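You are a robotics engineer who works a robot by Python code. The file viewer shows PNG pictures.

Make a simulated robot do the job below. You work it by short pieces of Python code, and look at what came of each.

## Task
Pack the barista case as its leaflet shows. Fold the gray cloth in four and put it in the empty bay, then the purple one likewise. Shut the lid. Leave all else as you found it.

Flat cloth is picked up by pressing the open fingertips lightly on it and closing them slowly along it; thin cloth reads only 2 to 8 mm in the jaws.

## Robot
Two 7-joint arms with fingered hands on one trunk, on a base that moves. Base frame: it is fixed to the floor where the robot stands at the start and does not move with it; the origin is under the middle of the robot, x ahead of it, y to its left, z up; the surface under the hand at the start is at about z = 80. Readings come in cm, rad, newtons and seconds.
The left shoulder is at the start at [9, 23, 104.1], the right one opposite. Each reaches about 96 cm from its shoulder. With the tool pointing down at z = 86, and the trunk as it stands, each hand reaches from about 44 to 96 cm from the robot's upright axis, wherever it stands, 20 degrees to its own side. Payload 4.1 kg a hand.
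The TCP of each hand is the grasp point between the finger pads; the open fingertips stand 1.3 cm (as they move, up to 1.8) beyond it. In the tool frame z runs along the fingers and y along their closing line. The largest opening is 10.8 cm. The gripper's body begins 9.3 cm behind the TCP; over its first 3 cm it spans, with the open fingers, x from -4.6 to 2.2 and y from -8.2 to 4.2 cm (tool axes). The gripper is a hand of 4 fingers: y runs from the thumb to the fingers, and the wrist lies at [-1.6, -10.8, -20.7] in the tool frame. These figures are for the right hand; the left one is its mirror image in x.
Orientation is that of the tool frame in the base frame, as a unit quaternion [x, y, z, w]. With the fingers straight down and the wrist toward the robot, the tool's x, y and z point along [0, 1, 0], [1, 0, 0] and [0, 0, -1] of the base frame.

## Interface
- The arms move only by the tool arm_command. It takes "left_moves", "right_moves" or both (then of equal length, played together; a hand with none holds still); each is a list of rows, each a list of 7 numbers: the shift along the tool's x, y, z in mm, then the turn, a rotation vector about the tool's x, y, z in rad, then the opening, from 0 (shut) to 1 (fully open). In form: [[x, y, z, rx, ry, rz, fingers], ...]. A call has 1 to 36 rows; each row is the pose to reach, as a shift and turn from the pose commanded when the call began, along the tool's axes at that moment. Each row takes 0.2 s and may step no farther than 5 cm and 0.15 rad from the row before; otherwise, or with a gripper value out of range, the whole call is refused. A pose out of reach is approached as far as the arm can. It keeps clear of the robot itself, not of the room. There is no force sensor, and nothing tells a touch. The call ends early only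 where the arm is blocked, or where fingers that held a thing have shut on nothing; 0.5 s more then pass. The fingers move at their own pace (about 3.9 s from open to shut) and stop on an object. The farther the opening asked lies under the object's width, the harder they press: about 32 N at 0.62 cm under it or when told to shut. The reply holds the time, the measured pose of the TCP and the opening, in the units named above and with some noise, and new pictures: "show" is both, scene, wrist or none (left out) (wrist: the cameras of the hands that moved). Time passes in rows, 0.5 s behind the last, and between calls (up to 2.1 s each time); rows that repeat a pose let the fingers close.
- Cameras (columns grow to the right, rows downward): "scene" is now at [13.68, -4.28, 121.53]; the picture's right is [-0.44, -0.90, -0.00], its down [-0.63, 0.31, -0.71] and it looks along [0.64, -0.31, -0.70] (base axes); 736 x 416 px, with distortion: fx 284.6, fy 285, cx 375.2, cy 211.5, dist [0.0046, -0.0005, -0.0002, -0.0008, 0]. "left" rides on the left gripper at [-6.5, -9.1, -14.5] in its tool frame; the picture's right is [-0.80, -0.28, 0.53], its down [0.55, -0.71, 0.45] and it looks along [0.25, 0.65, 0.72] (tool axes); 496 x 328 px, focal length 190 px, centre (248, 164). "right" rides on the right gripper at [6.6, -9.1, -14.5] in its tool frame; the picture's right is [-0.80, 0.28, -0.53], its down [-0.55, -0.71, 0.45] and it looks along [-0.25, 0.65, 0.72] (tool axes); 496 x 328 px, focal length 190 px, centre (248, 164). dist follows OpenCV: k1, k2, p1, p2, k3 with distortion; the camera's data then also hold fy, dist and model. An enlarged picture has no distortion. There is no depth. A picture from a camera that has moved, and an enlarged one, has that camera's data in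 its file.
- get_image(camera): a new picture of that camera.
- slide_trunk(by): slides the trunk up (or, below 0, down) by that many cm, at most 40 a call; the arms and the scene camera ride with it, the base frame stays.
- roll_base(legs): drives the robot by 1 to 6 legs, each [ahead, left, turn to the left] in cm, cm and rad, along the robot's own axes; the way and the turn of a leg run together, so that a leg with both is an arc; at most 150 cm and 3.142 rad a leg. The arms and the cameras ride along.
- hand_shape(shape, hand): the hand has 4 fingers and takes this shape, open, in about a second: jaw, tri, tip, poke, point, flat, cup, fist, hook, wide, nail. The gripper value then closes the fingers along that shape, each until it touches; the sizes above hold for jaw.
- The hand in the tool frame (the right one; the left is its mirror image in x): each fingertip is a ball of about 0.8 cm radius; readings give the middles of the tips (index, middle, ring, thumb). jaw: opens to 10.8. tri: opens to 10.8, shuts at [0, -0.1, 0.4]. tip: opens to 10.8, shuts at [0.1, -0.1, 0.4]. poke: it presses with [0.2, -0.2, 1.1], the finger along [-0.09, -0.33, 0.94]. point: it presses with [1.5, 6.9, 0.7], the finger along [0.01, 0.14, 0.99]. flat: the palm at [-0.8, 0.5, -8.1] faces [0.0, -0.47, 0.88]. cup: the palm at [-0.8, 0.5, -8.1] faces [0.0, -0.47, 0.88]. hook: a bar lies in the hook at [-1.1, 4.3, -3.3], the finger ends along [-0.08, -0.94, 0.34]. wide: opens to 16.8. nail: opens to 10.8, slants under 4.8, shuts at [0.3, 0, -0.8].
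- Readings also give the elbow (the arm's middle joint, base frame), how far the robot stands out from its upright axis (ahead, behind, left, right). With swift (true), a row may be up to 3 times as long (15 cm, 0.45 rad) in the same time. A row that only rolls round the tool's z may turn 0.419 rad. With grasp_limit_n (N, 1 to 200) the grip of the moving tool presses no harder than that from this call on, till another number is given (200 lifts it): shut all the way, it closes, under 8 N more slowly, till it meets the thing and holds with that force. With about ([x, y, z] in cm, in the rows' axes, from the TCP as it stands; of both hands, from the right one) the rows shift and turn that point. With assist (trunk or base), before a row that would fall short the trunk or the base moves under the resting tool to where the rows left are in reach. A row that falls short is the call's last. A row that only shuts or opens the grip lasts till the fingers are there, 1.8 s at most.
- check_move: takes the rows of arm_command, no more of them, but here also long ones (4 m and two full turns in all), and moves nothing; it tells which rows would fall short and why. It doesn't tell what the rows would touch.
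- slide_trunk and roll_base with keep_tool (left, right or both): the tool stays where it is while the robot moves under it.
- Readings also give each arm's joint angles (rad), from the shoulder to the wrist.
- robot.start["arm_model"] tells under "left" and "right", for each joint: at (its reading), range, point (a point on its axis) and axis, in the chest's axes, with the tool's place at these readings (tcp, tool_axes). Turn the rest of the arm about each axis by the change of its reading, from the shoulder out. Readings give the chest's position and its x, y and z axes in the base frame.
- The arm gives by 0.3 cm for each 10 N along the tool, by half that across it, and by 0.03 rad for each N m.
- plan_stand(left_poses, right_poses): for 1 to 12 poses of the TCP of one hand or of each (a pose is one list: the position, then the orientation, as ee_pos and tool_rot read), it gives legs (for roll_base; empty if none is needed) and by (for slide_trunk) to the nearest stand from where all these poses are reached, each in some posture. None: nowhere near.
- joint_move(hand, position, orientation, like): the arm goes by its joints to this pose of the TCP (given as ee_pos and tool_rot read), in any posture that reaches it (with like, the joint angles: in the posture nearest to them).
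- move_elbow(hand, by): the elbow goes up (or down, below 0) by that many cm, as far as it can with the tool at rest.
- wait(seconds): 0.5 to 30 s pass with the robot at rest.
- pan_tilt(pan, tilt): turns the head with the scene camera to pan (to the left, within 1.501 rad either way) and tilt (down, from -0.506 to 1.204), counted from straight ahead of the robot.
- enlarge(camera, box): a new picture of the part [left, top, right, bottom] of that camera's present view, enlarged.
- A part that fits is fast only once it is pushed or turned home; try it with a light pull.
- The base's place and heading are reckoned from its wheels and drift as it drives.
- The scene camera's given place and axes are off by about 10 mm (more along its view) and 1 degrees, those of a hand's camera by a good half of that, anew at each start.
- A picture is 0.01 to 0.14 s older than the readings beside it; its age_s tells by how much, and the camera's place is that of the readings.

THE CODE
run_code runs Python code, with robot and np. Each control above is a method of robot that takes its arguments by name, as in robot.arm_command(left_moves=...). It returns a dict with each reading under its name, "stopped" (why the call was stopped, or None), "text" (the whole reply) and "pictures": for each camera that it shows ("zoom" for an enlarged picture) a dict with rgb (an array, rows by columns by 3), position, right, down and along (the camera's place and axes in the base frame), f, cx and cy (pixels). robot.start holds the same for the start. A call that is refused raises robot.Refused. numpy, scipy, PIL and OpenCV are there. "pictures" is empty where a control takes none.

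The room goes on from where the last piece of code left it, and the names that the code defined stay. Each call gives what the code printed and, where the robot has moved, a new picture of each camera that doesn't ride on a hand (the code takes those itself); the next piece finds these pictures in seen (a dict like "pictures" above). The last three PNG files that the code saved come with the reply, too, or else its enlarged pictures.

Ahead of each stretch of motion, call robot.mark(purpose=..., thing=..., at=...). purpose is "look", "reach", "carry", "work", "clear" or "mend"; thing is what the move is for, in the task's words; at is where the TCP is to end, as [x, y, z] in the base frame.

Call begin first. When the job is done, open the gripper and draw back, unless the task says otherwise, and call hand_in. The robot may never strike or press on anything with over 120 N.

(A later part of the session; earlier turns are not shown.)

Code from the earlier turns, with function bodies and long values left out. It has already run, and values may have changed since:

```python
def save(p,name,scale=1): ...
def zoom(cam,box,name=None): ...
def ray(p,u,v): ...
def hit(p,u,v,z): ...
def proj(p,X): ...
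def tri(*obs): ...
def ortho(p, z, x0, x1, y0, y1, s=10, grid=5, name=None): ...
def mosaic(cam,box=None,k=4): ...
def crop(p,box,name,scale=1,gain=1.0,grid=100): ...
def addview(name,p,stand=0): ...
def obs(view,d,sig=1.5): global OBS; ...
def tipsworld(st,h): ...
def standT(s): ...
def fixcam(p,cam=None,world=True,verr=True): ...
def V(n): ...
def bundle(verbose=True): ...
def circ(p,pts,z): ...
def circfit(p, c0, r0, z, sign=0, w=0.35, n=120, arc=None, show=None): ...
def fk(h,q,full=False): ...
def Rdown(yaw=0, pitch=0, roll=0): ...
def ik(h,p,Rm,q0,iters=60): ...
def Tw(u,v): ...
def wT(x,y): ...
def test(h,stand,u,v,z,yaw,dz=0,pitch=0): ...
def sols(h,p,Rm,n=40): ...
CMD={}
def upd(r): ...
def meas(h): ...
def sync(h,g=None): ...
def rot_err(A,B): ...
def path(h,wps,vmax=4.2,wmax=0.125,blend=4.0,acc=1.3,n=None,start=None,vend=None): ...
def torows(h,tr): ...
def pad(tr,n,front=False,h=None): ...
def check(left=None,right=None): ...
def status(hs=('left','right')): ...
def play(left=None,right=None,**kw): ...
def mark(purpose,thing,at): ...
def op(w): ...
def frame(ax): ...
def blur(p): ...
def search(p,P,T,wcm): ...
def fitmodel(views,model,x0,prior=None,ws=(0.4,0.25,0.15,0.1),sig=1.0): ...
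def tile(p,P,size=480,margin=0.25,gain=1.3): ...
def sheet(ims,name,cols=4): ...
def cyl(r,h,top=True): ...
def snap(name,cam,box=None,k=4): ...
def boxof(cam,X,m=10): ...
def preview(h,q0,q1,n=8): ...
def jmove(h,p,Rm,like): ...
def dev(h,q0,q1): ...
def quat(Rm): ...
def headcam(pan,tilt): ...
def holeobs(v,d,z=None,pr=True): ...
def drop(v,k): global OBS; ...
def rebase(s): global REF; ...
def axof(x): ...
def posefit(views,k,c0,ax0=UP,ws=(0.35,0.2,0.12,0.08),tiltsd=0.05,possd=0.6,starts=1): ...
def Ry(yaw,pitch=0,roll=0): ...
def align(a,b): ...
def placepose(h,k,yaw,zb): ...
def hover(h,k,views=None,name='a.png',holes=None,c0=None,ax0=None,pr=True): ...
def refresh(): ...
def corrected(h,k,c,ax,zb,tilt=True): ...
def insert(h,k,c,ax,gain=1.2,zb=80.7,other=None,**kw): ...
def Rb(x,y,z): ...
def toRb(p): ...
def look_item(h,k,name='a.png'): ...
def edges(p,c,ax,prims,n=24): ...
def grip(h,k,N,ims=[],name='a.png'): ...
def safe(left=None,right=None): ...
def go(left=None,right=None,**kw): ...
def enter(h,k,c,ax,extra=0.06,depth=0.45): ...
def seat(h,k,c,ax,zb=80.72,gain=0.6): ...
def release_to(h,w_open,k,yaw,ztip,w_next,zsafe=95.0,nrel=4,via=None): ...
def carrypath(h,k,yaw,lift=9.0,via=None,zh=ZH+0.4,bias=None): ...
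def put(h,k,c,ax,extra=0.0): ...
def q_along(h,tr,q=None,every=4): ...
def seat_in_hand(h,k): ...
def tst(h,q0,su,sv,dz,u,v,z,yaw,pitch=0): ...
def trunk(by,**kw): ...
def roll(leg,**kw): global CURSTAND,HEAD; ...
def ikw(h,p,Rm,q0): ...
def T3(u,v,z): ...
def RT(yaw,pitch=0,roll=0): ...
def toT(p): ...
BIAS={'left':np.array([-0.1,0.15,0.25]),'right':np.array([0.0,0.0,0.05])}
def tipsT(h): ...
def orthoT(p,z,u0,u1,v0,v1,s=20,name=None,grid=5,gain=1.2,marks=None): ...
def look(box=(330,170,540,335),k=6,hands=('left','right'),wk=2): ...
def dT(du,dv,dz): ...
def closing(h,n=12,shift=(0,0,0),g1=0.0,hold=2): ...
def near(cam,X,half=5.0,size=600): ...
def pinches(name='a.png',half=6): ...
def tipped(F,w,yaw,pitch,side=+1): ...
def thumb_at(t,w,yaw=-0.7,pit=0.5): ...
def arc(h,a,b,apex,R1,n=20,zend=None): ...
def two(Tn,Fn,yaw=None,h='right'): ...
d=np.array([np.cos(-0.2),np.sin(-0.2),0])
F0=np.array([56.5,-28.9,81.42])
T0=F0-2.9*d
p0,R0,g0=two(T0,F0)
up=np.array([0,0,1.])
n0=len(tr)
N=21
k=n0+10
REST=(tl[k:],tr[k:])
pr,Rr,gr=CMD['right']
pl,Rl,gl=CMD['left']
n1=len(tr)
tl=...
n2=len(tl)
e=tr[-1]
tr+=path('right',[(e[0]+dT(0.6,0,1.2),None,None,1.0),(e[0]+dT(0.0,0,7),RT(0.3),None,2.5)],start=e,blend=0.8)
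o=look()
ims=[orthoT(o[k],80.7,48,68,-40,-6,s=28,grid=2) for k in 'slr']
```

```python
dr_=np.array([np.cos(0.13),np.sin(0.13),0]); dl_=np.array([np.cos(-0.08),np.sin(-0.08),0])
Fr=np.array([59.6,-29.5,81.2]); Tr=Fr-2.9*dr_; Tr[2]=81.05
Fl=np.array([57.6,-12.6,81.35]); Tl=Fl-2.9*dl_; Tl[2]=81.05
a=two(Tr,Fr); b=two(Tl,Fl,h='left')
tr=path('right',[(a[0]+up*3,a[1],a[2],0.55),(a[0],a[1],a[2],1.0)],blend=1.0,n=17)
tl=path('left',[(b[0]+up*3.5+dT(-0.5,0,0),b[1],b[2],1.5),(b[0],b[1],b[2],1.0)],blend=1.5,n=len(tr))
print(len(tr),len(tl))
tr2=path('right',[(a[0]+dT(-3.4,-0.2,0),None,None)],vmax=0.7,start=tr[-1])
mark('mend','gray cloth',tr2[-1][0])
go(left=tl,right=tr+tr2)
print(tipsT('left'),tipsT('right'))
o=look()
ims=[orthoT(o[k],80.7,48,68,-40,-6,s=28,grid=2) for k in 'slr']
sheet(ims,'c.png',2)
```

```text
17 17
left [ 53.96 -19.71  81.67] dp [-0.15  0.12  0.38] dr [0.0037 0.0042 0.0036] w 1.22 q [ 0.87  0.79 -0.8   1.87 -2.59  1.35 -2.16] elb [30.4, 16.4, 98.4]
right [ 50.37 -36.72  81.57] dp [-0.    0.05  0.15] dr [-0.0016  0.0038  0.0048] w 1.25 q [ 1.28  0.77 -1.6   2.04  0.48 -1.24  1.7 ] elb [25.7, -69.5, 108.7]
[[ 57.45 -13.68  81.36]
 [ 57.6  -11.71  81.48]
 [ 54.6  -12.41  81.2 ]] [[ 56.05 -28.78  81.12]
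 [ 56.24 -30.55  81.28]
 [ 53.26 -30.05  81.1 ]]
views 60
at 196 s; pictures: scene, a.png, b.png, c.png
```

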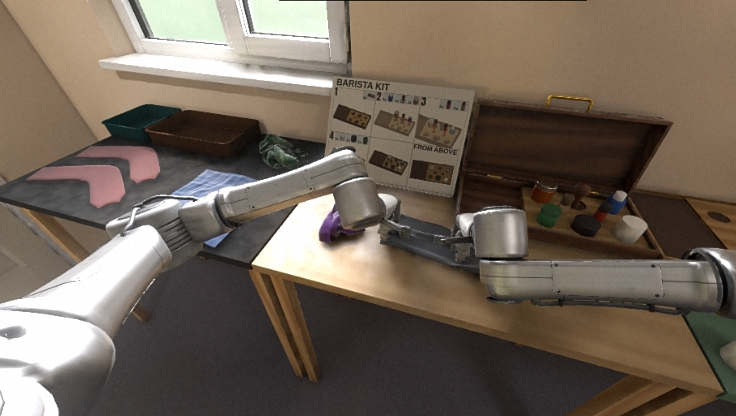

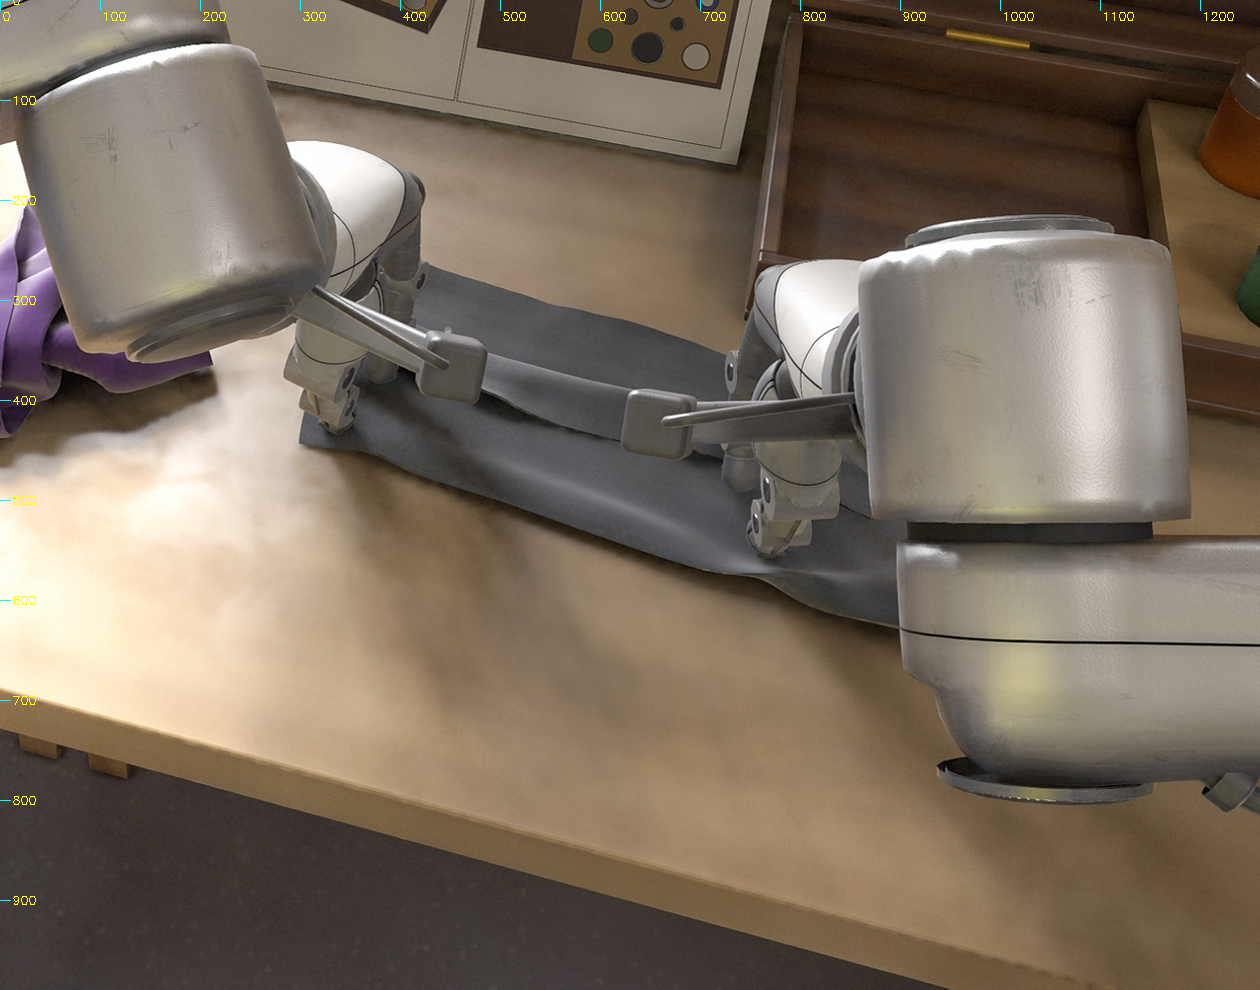

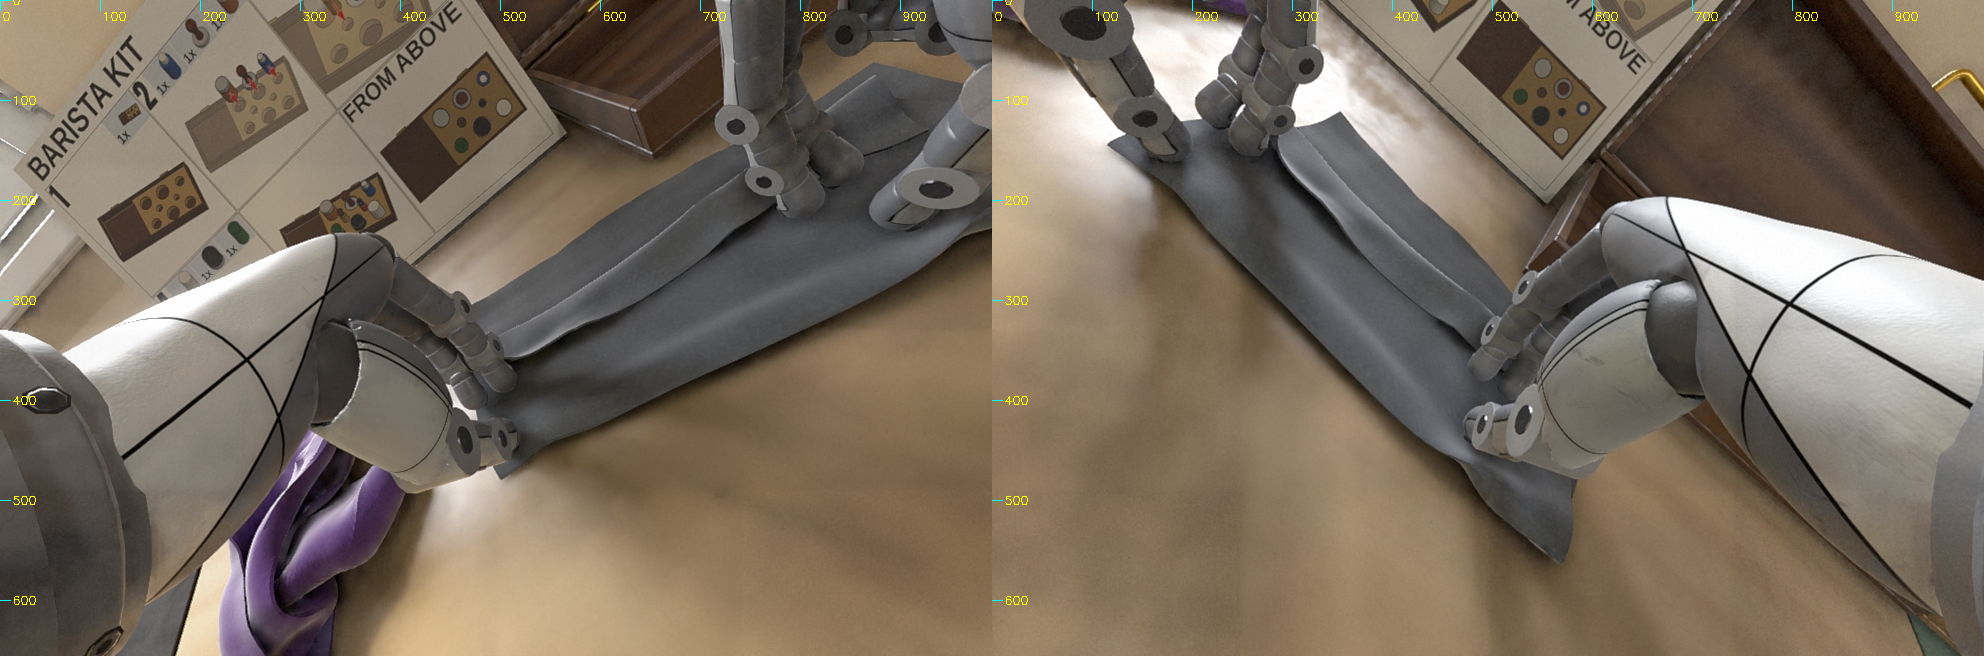

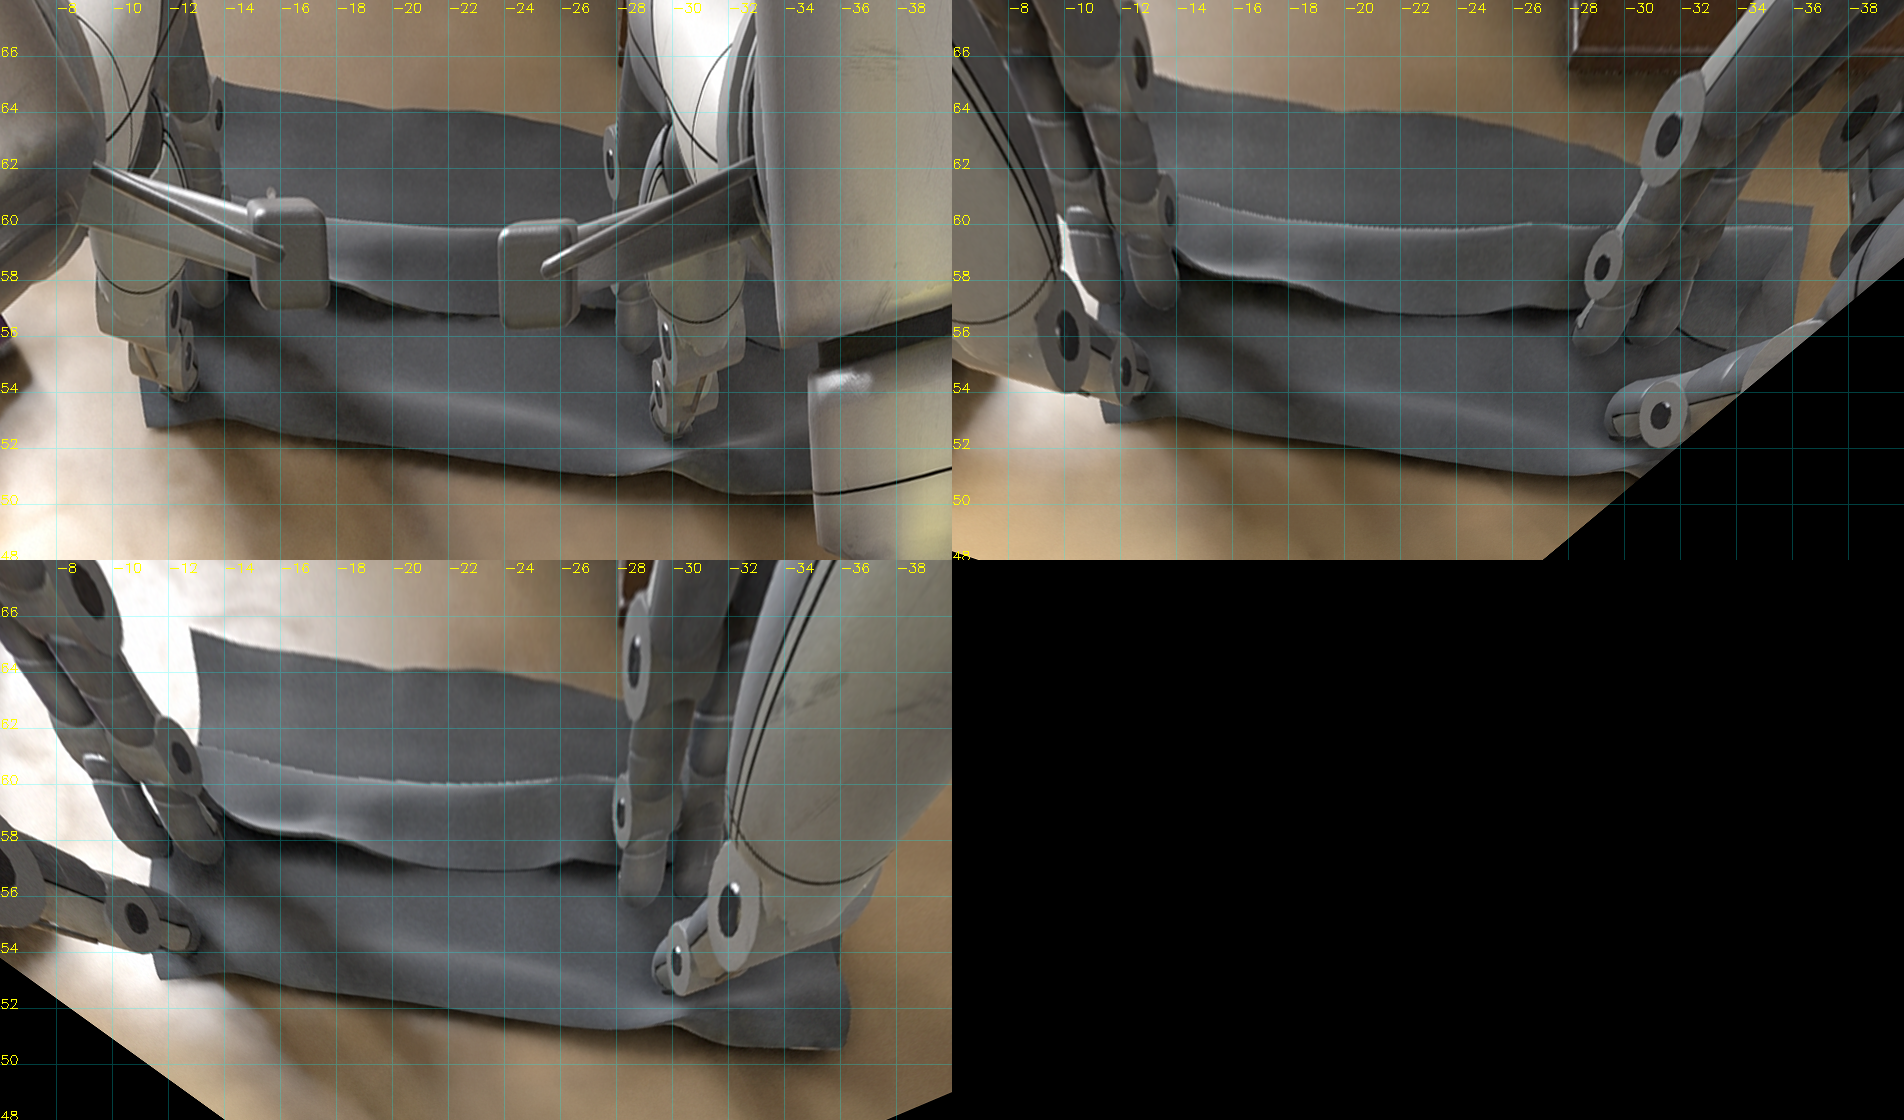

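```python
N=21
Tr2=Tr+np.array([-3.4,-0.2,0]); Tl2=Tl.copy()
tr=[];tl=[]
for t in np.linspace(0,1,N+1)[1:]:
    yr=0.13-0.15*min(1,t*3); yl=-0.08-0.24*min(1,t*4)
    F=Tr2+np.array([np.cos(yr),np.sin(yr),0])*(2.9+8.4*t); F[2]=81.33
    tr.append(two(Tr2+[0,0,-0.03*t],F))
    F=Tl2+np.array([np.cos(yl),np.sin(yl),0])*(2.9+8.4*t); F[2]=81.33
    tl.append(two(Tl2+[0,0,-0.03*t],F,h='left'))
mark('mend','gray cloth',tr[-1][0])
go(left=tl,right=tr)
print(tipsT('left'),tipsT('right'))
o=look()
ims=[orthoT(o[k],80.7,48,68,-40,-6,s=28,grid=2) for k in 'slr']
sheet(ims,'c.png',2)
```

```text
left [ 57.74 -21.84  81.48] dp [-0.07  0.15  0.25] dr [-0.0024  0.0027  0.0041] w 9.67 q [ 0.95  0.76 -0.83  1.61 -2.33  1.14 -2.53] elb [32.2, 14.4, 100.2]
right [ 54.54 -37.57  81.47] dp [0.01 0.04 0.04] dr [ 0.0022  0.0029 -0.0023] w 9.93 q [ 1.3   0.71 -1.56  1.88  0.61 -1.28  1.72] elb [27.2, -67.2, 108.8]
[[ 65.13 -16.75  81.3 ]
 [ 65.71 -15.06  81.28]
 [ 54.68 -11.66  81.04]] [[ 64.62 -29.28  81.28]
 [ 64.42 -31.19  81.32]
 [ 53.22 -30.73  80.92]]
views 61
at 201 s; pictures: scene, a.png, b.png, c.png
```

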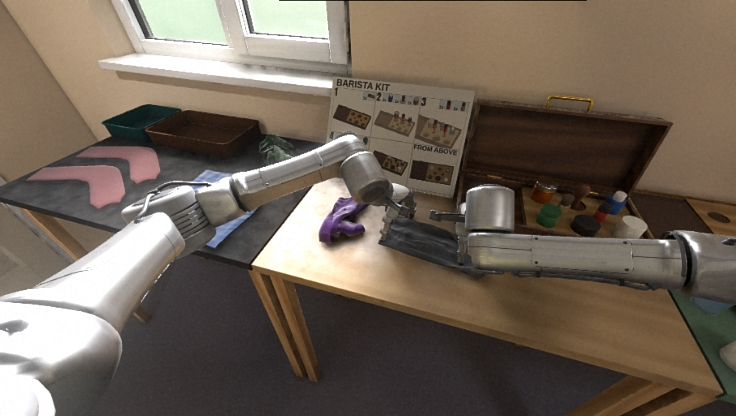

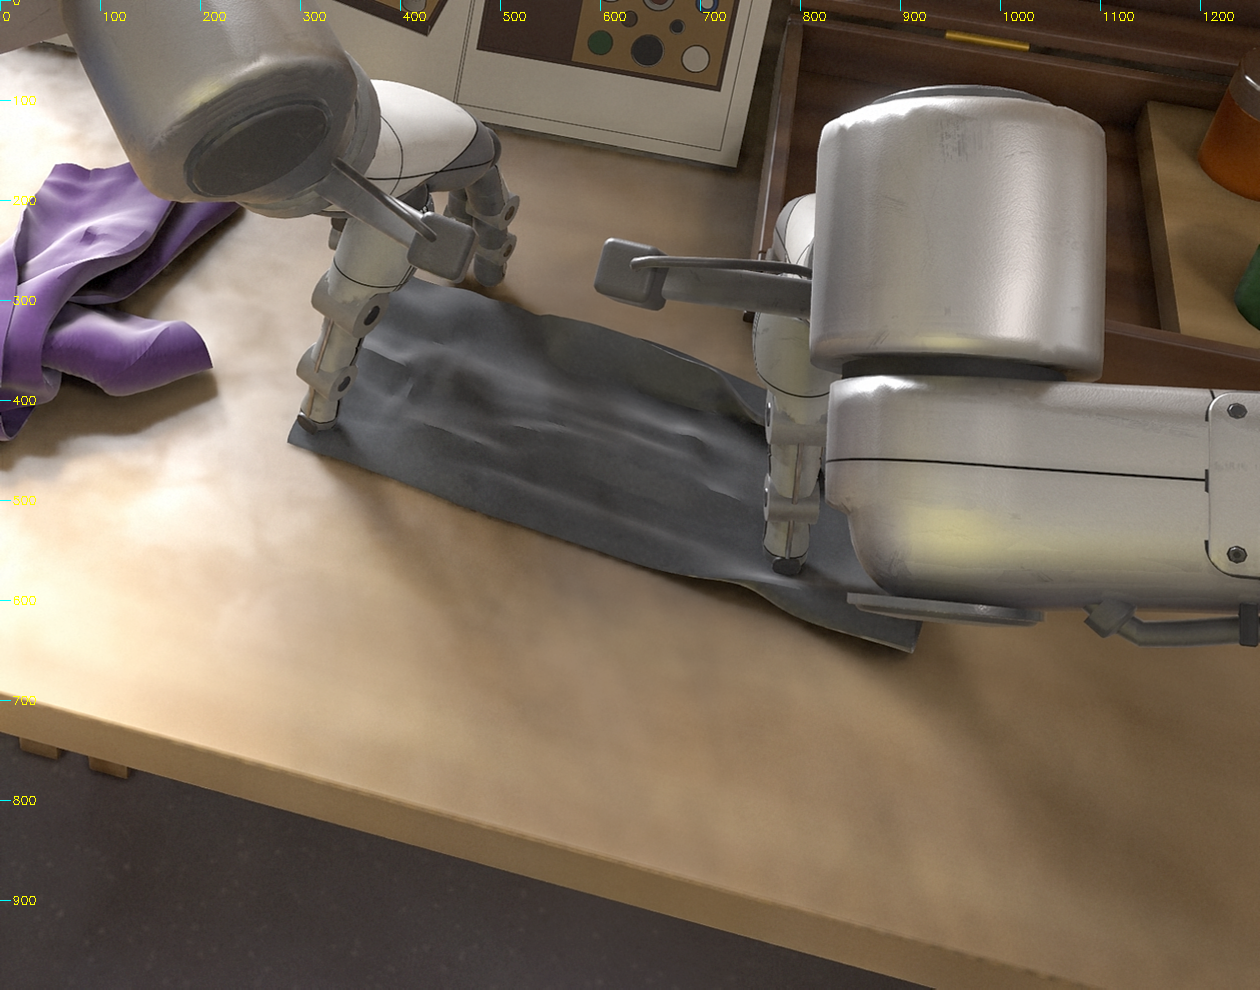

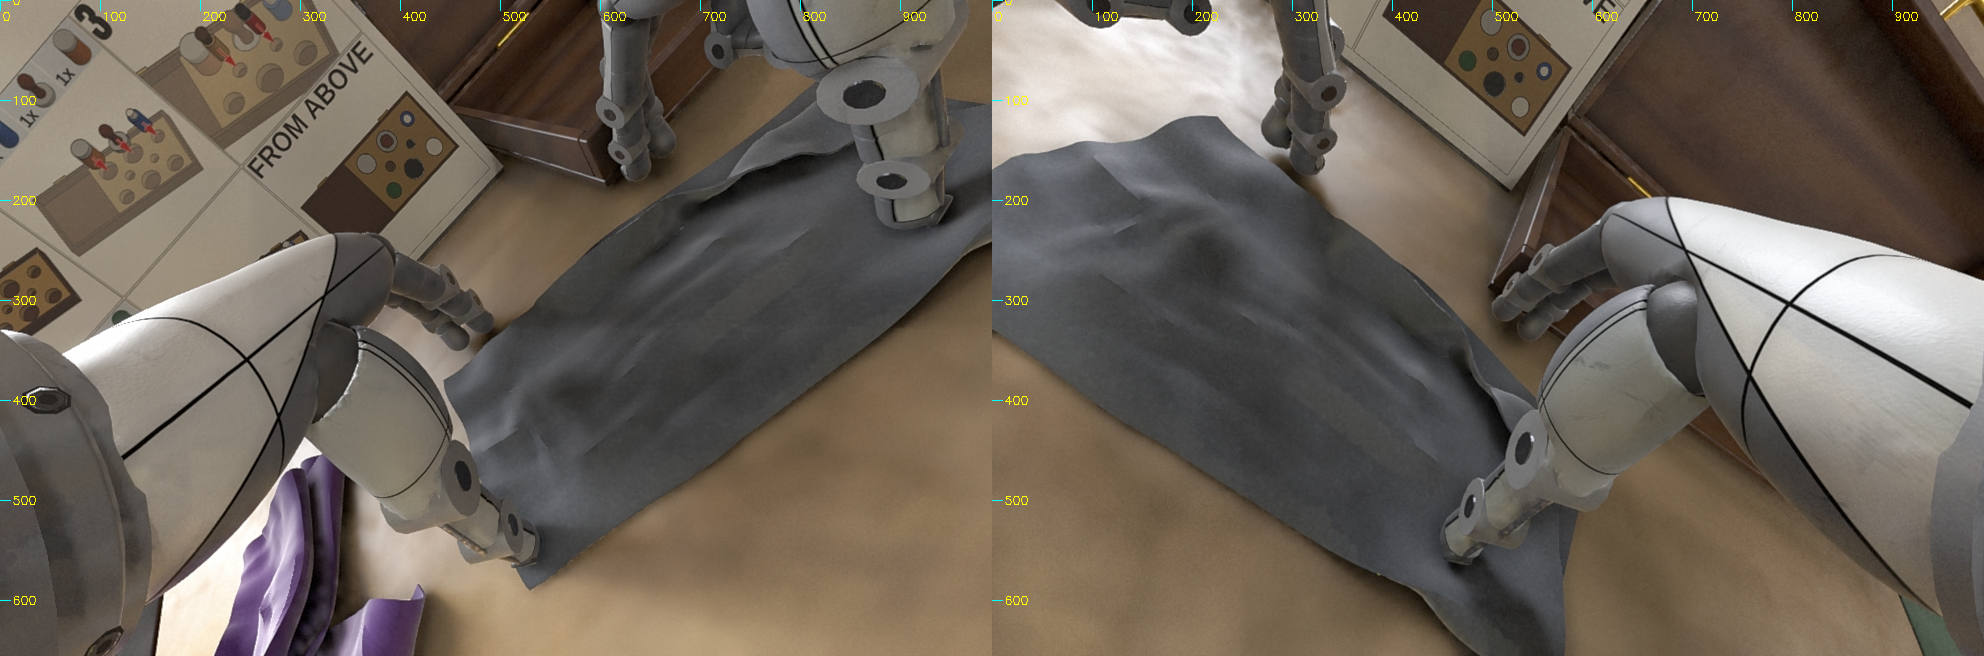

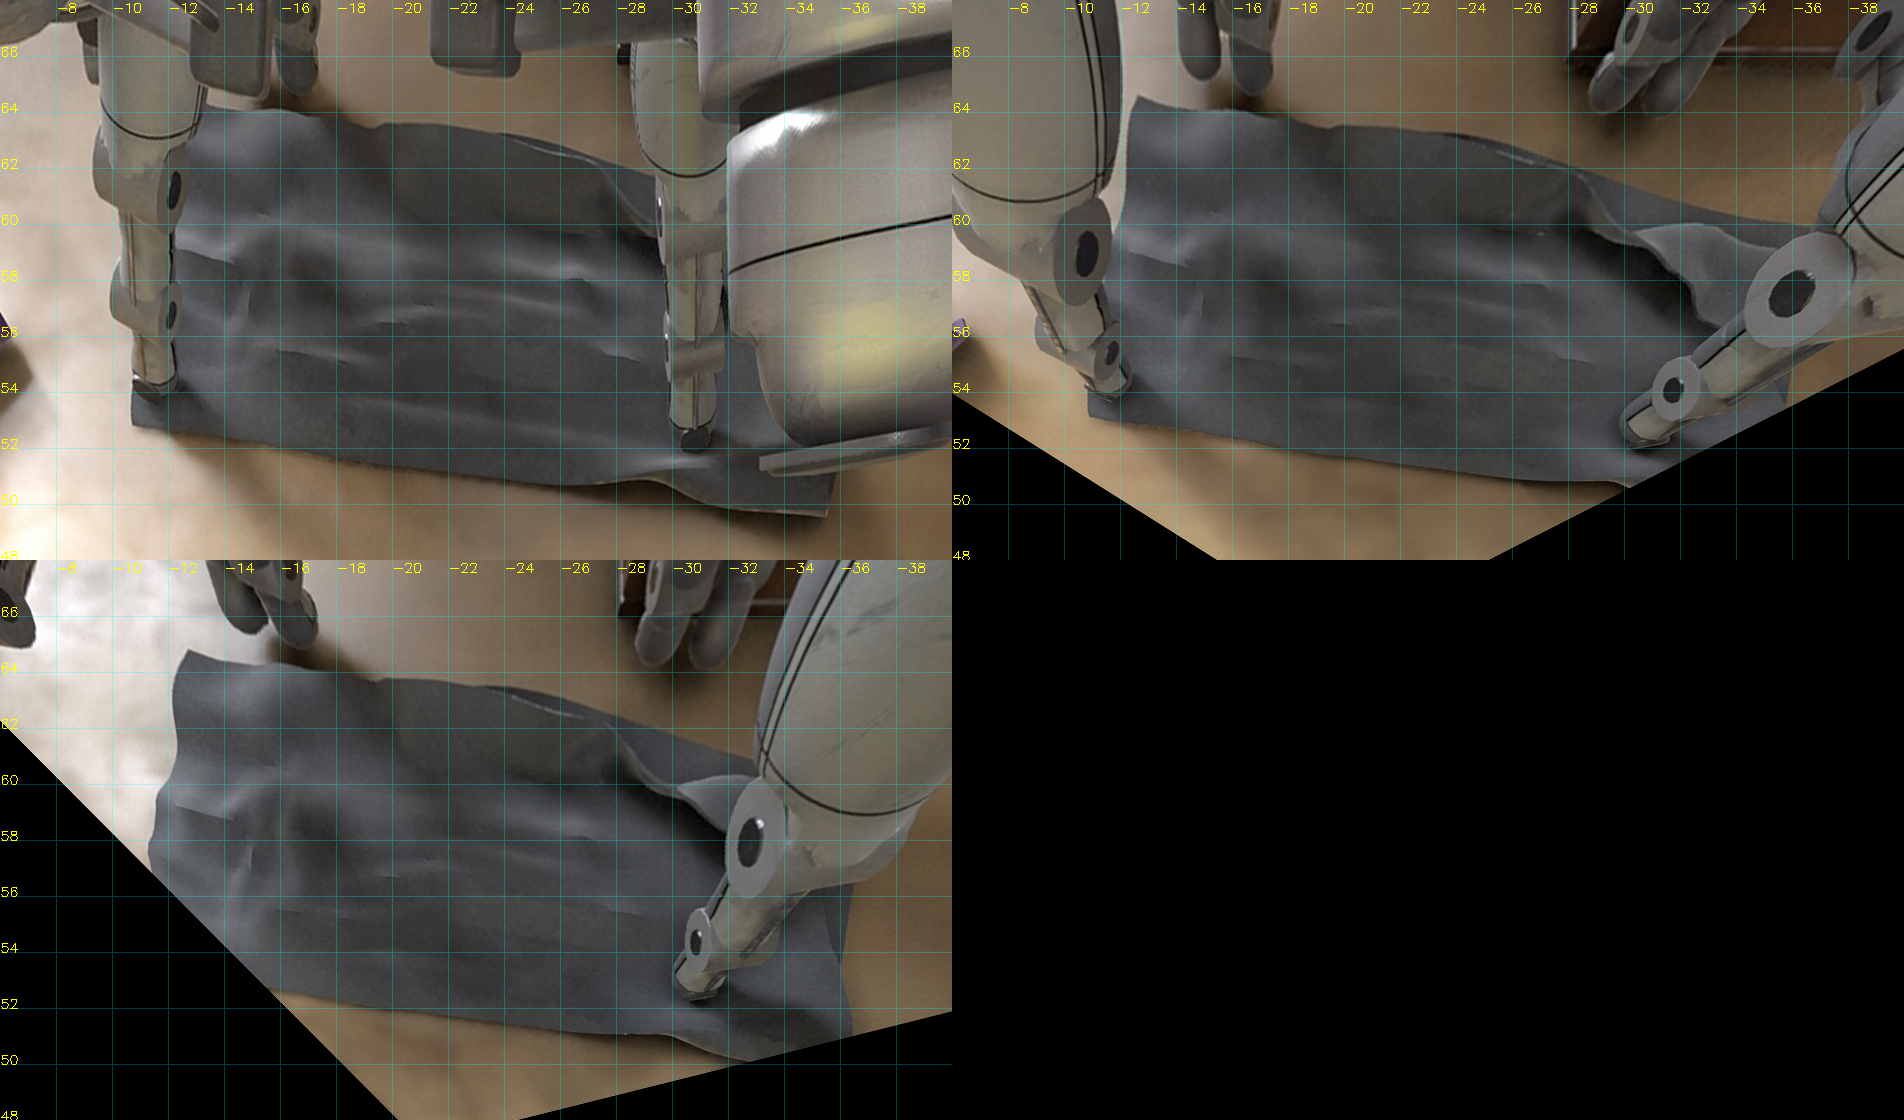

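```python
yr=-0.38; dd=np.array([np.cos(yr),np.sin(yr),0]); Tn=np.array([52.9,-30.5,81.05])
F=Tn+dd*3.0; F[2]=81.33; a=two(Tn,F)
pr,Rr,gr=CMD['right']
tr=path('right',[(pr+up*2.8,None,op(8.0),0.9),(a[0]+up*2.4,a[1],op(2.2),0.45),(a[0],a[1],a[2],0.9)],blend=1.0,n=17)
print(len(tr))
N=18
for t in np.linspace(0,1,N+1)[1:]:
    F=Tn+dd*(3.0+8.4*t); F[2]=81.28
    tr.append(two(Tn+[0,0,-0.03*t],F))
mark('mend','gray cloth',tr[-1][0])
go(right=tr)
print(tipsT('left'),tipsT('right'))
o=look()
ims=[orthoT(o[k],80.7,46,68,-40,-6,s=28,grid=2) for k in 'slr']
sheet(ims,'c.png',2)
```

```text
35
right [ 53.41 -39.91  81.45] dp [-0.03 -0.    0.05] dr [-0.0027  0.0007  0.0014] w 10.0 q [ 1.29  0.67 -1.53  1.88  0.67 -1.55  1.99] elb [27.7, -66.0, 108.0]
[[ 65.1  -16.75  81.35]
 [ 65.68 -15.06  81.33]
 [ 55.   -11.7   81.01]] [[ 63.79 -33.72  81.17]
 [ 63.18 -35.62  81.3 ]
 [ 52.49 -31.13  81.08]]
views 62
at 213 s; pictures: scene, a.png, b.png, c.png
```

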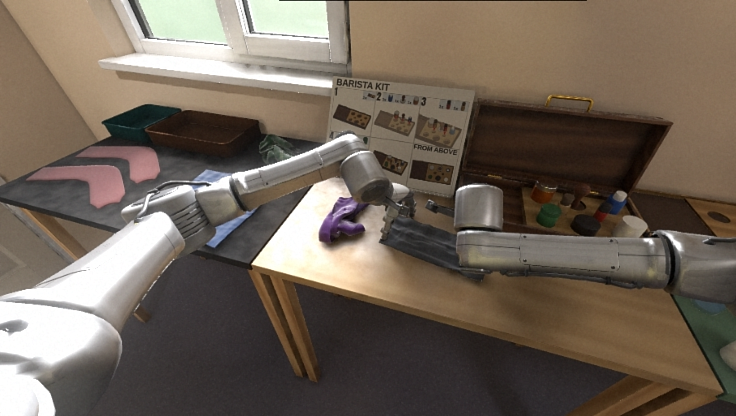

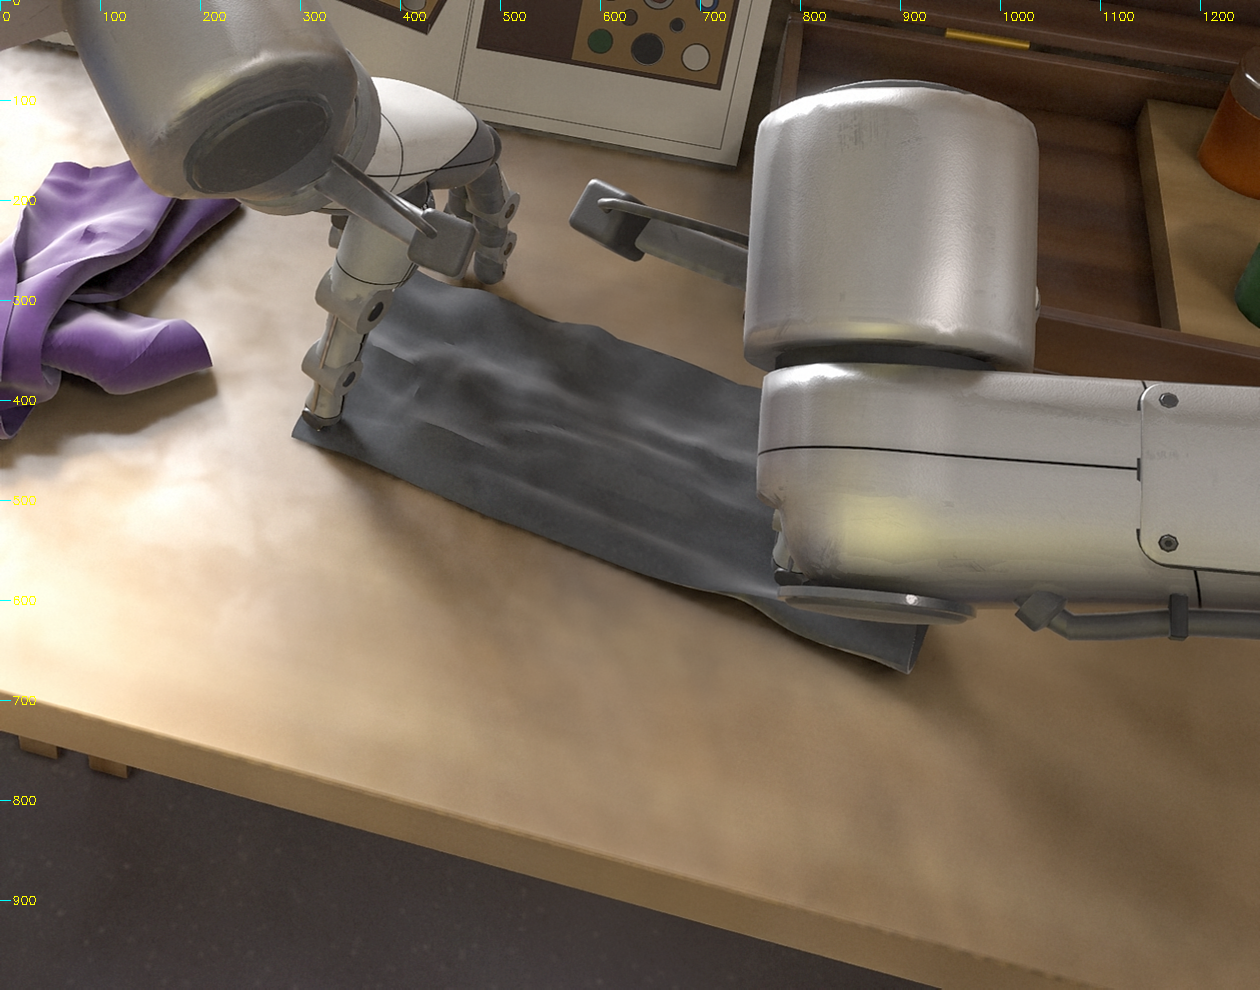

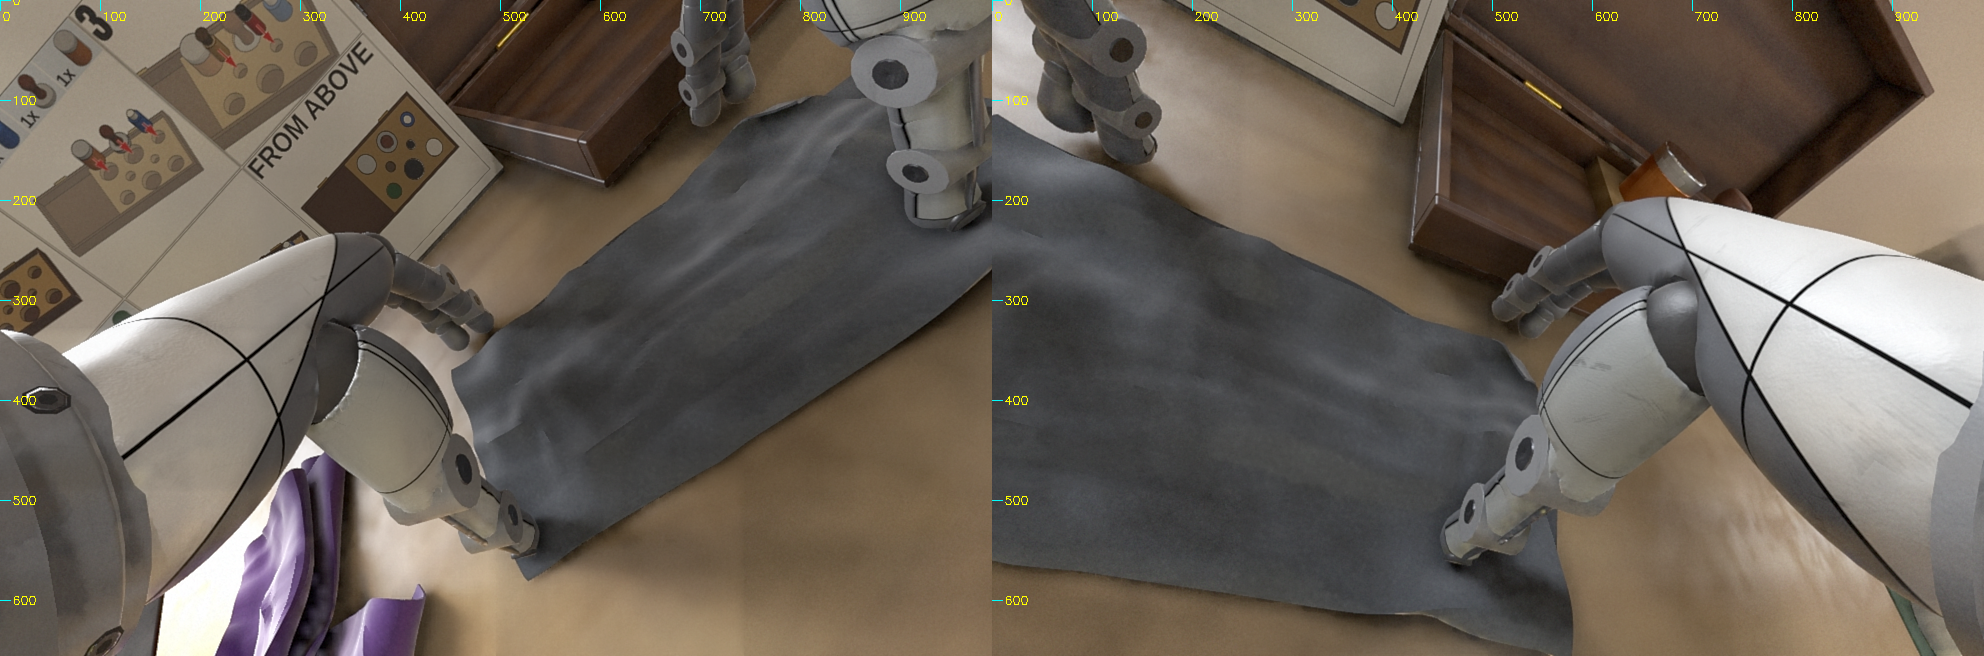

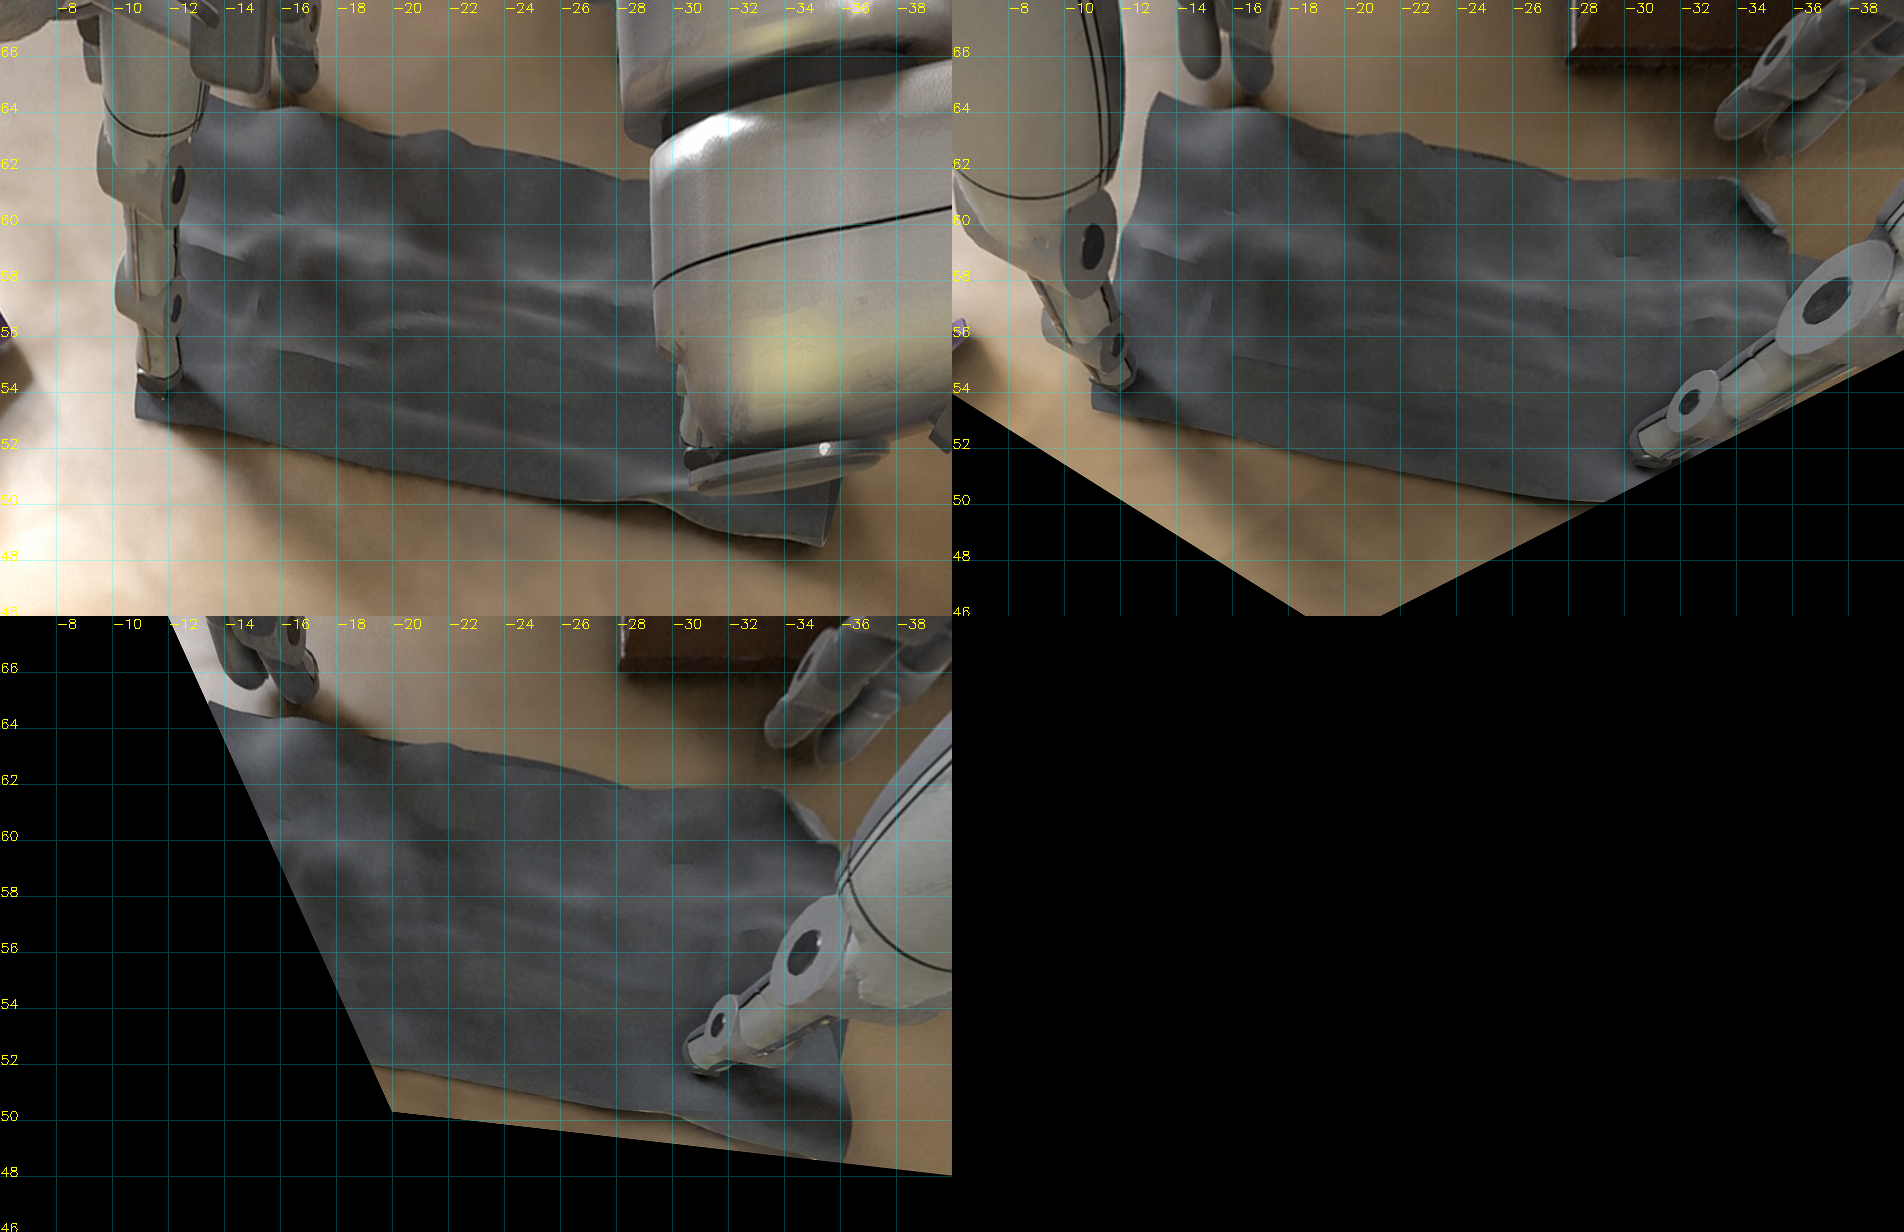

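```python
yaw2=1.38; C2=np.array([55.4,-24.0,0]); d2=np.array([np.cos(yaw2),np.sin(yaw2),0])
def centre(C,yaw,w,zt,zf,h='right'):
    d=np.array([np.cos(yaw),np.sin(yaw),0]); C=np.array([C[0],C[1],0.]); return two(C-d*(w/2+0.8)+[0,0,zt],C+d*(w/2+0.8)+[0,0,zf],h=h)
a=centre(C2,yaw2,7.2,81.0,81.05)
pr,Rr,gr=CMD['right']; pl,Rl,gl=CMD['left']
tl=path('left',[(pl+up*4,None,None,2.0),(T3(57,4,96),RT(-0.3),op(7))],vmax=3.0)
tr=path('right',[(pr+up*3.5,None,None,1.2),(a[0]+up*3.2,a[1],a[2])],vmax=3.0,blend=2.0)
print(len(tl),len(tr))
mark('reach','gray cloth',a[0])
go(left=tl,right=tr)
o=look()
ims=[orthoT(o[k],80.5,46,68,-40,-6,s=28,grid=2,marks=tipsT('right')) for k in 'slr']
sheet(ims,'c.png',2)
```

```text
12 19
left [56.93 -3.24 96.2 ] dp [-0.11  0.22  0.2 ] dr [ 0.0017  0.0011 -0.0014] w 7.03 q [ 0.93  1.2  -0.62  1.68 -1.87  1.23 -2.83] elb [25.7, 26.8, 109.8]
right [ 51.82 -30.97  84.5 ] dp [0.02 0.05 0.01] dr [ 0.0036 -0.0007  0.002 ] w 7.62 q [ 1.57  0.75 -1.68  1.75  1.76 -0.5  -0.19] elb [28.2, -65.9, 118.6]
views 63
Traceback (most recent call last):
  File "code91", line 12, in <module>
    ims=[orthoT(o[k],80.5,46,68,-40,-6,s=28,grid=2,marks=tipsT('right')) for k in 'slr']
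         ~~~~~~^^^^^^^^^^^^^^^^^^^^^^^^^^^^^^^^^^^^^^^^^^^^^^^^^^^^^^^^^
  File "code66", line 23, in orthoT
    for m in marks or []: cv2.circle(im,(int((v1-m[1])*s),int((u1-m[0])*s)),int(0.8*s),(255,0,0),1,cv2.LINE_AA)
             ^^^^^^^^^^^
ValueError: The truth value of an array with more than one element is ambiguous. Use a.any() or a.all()
at 218 s; pictures: scene, a.png, b.png
```

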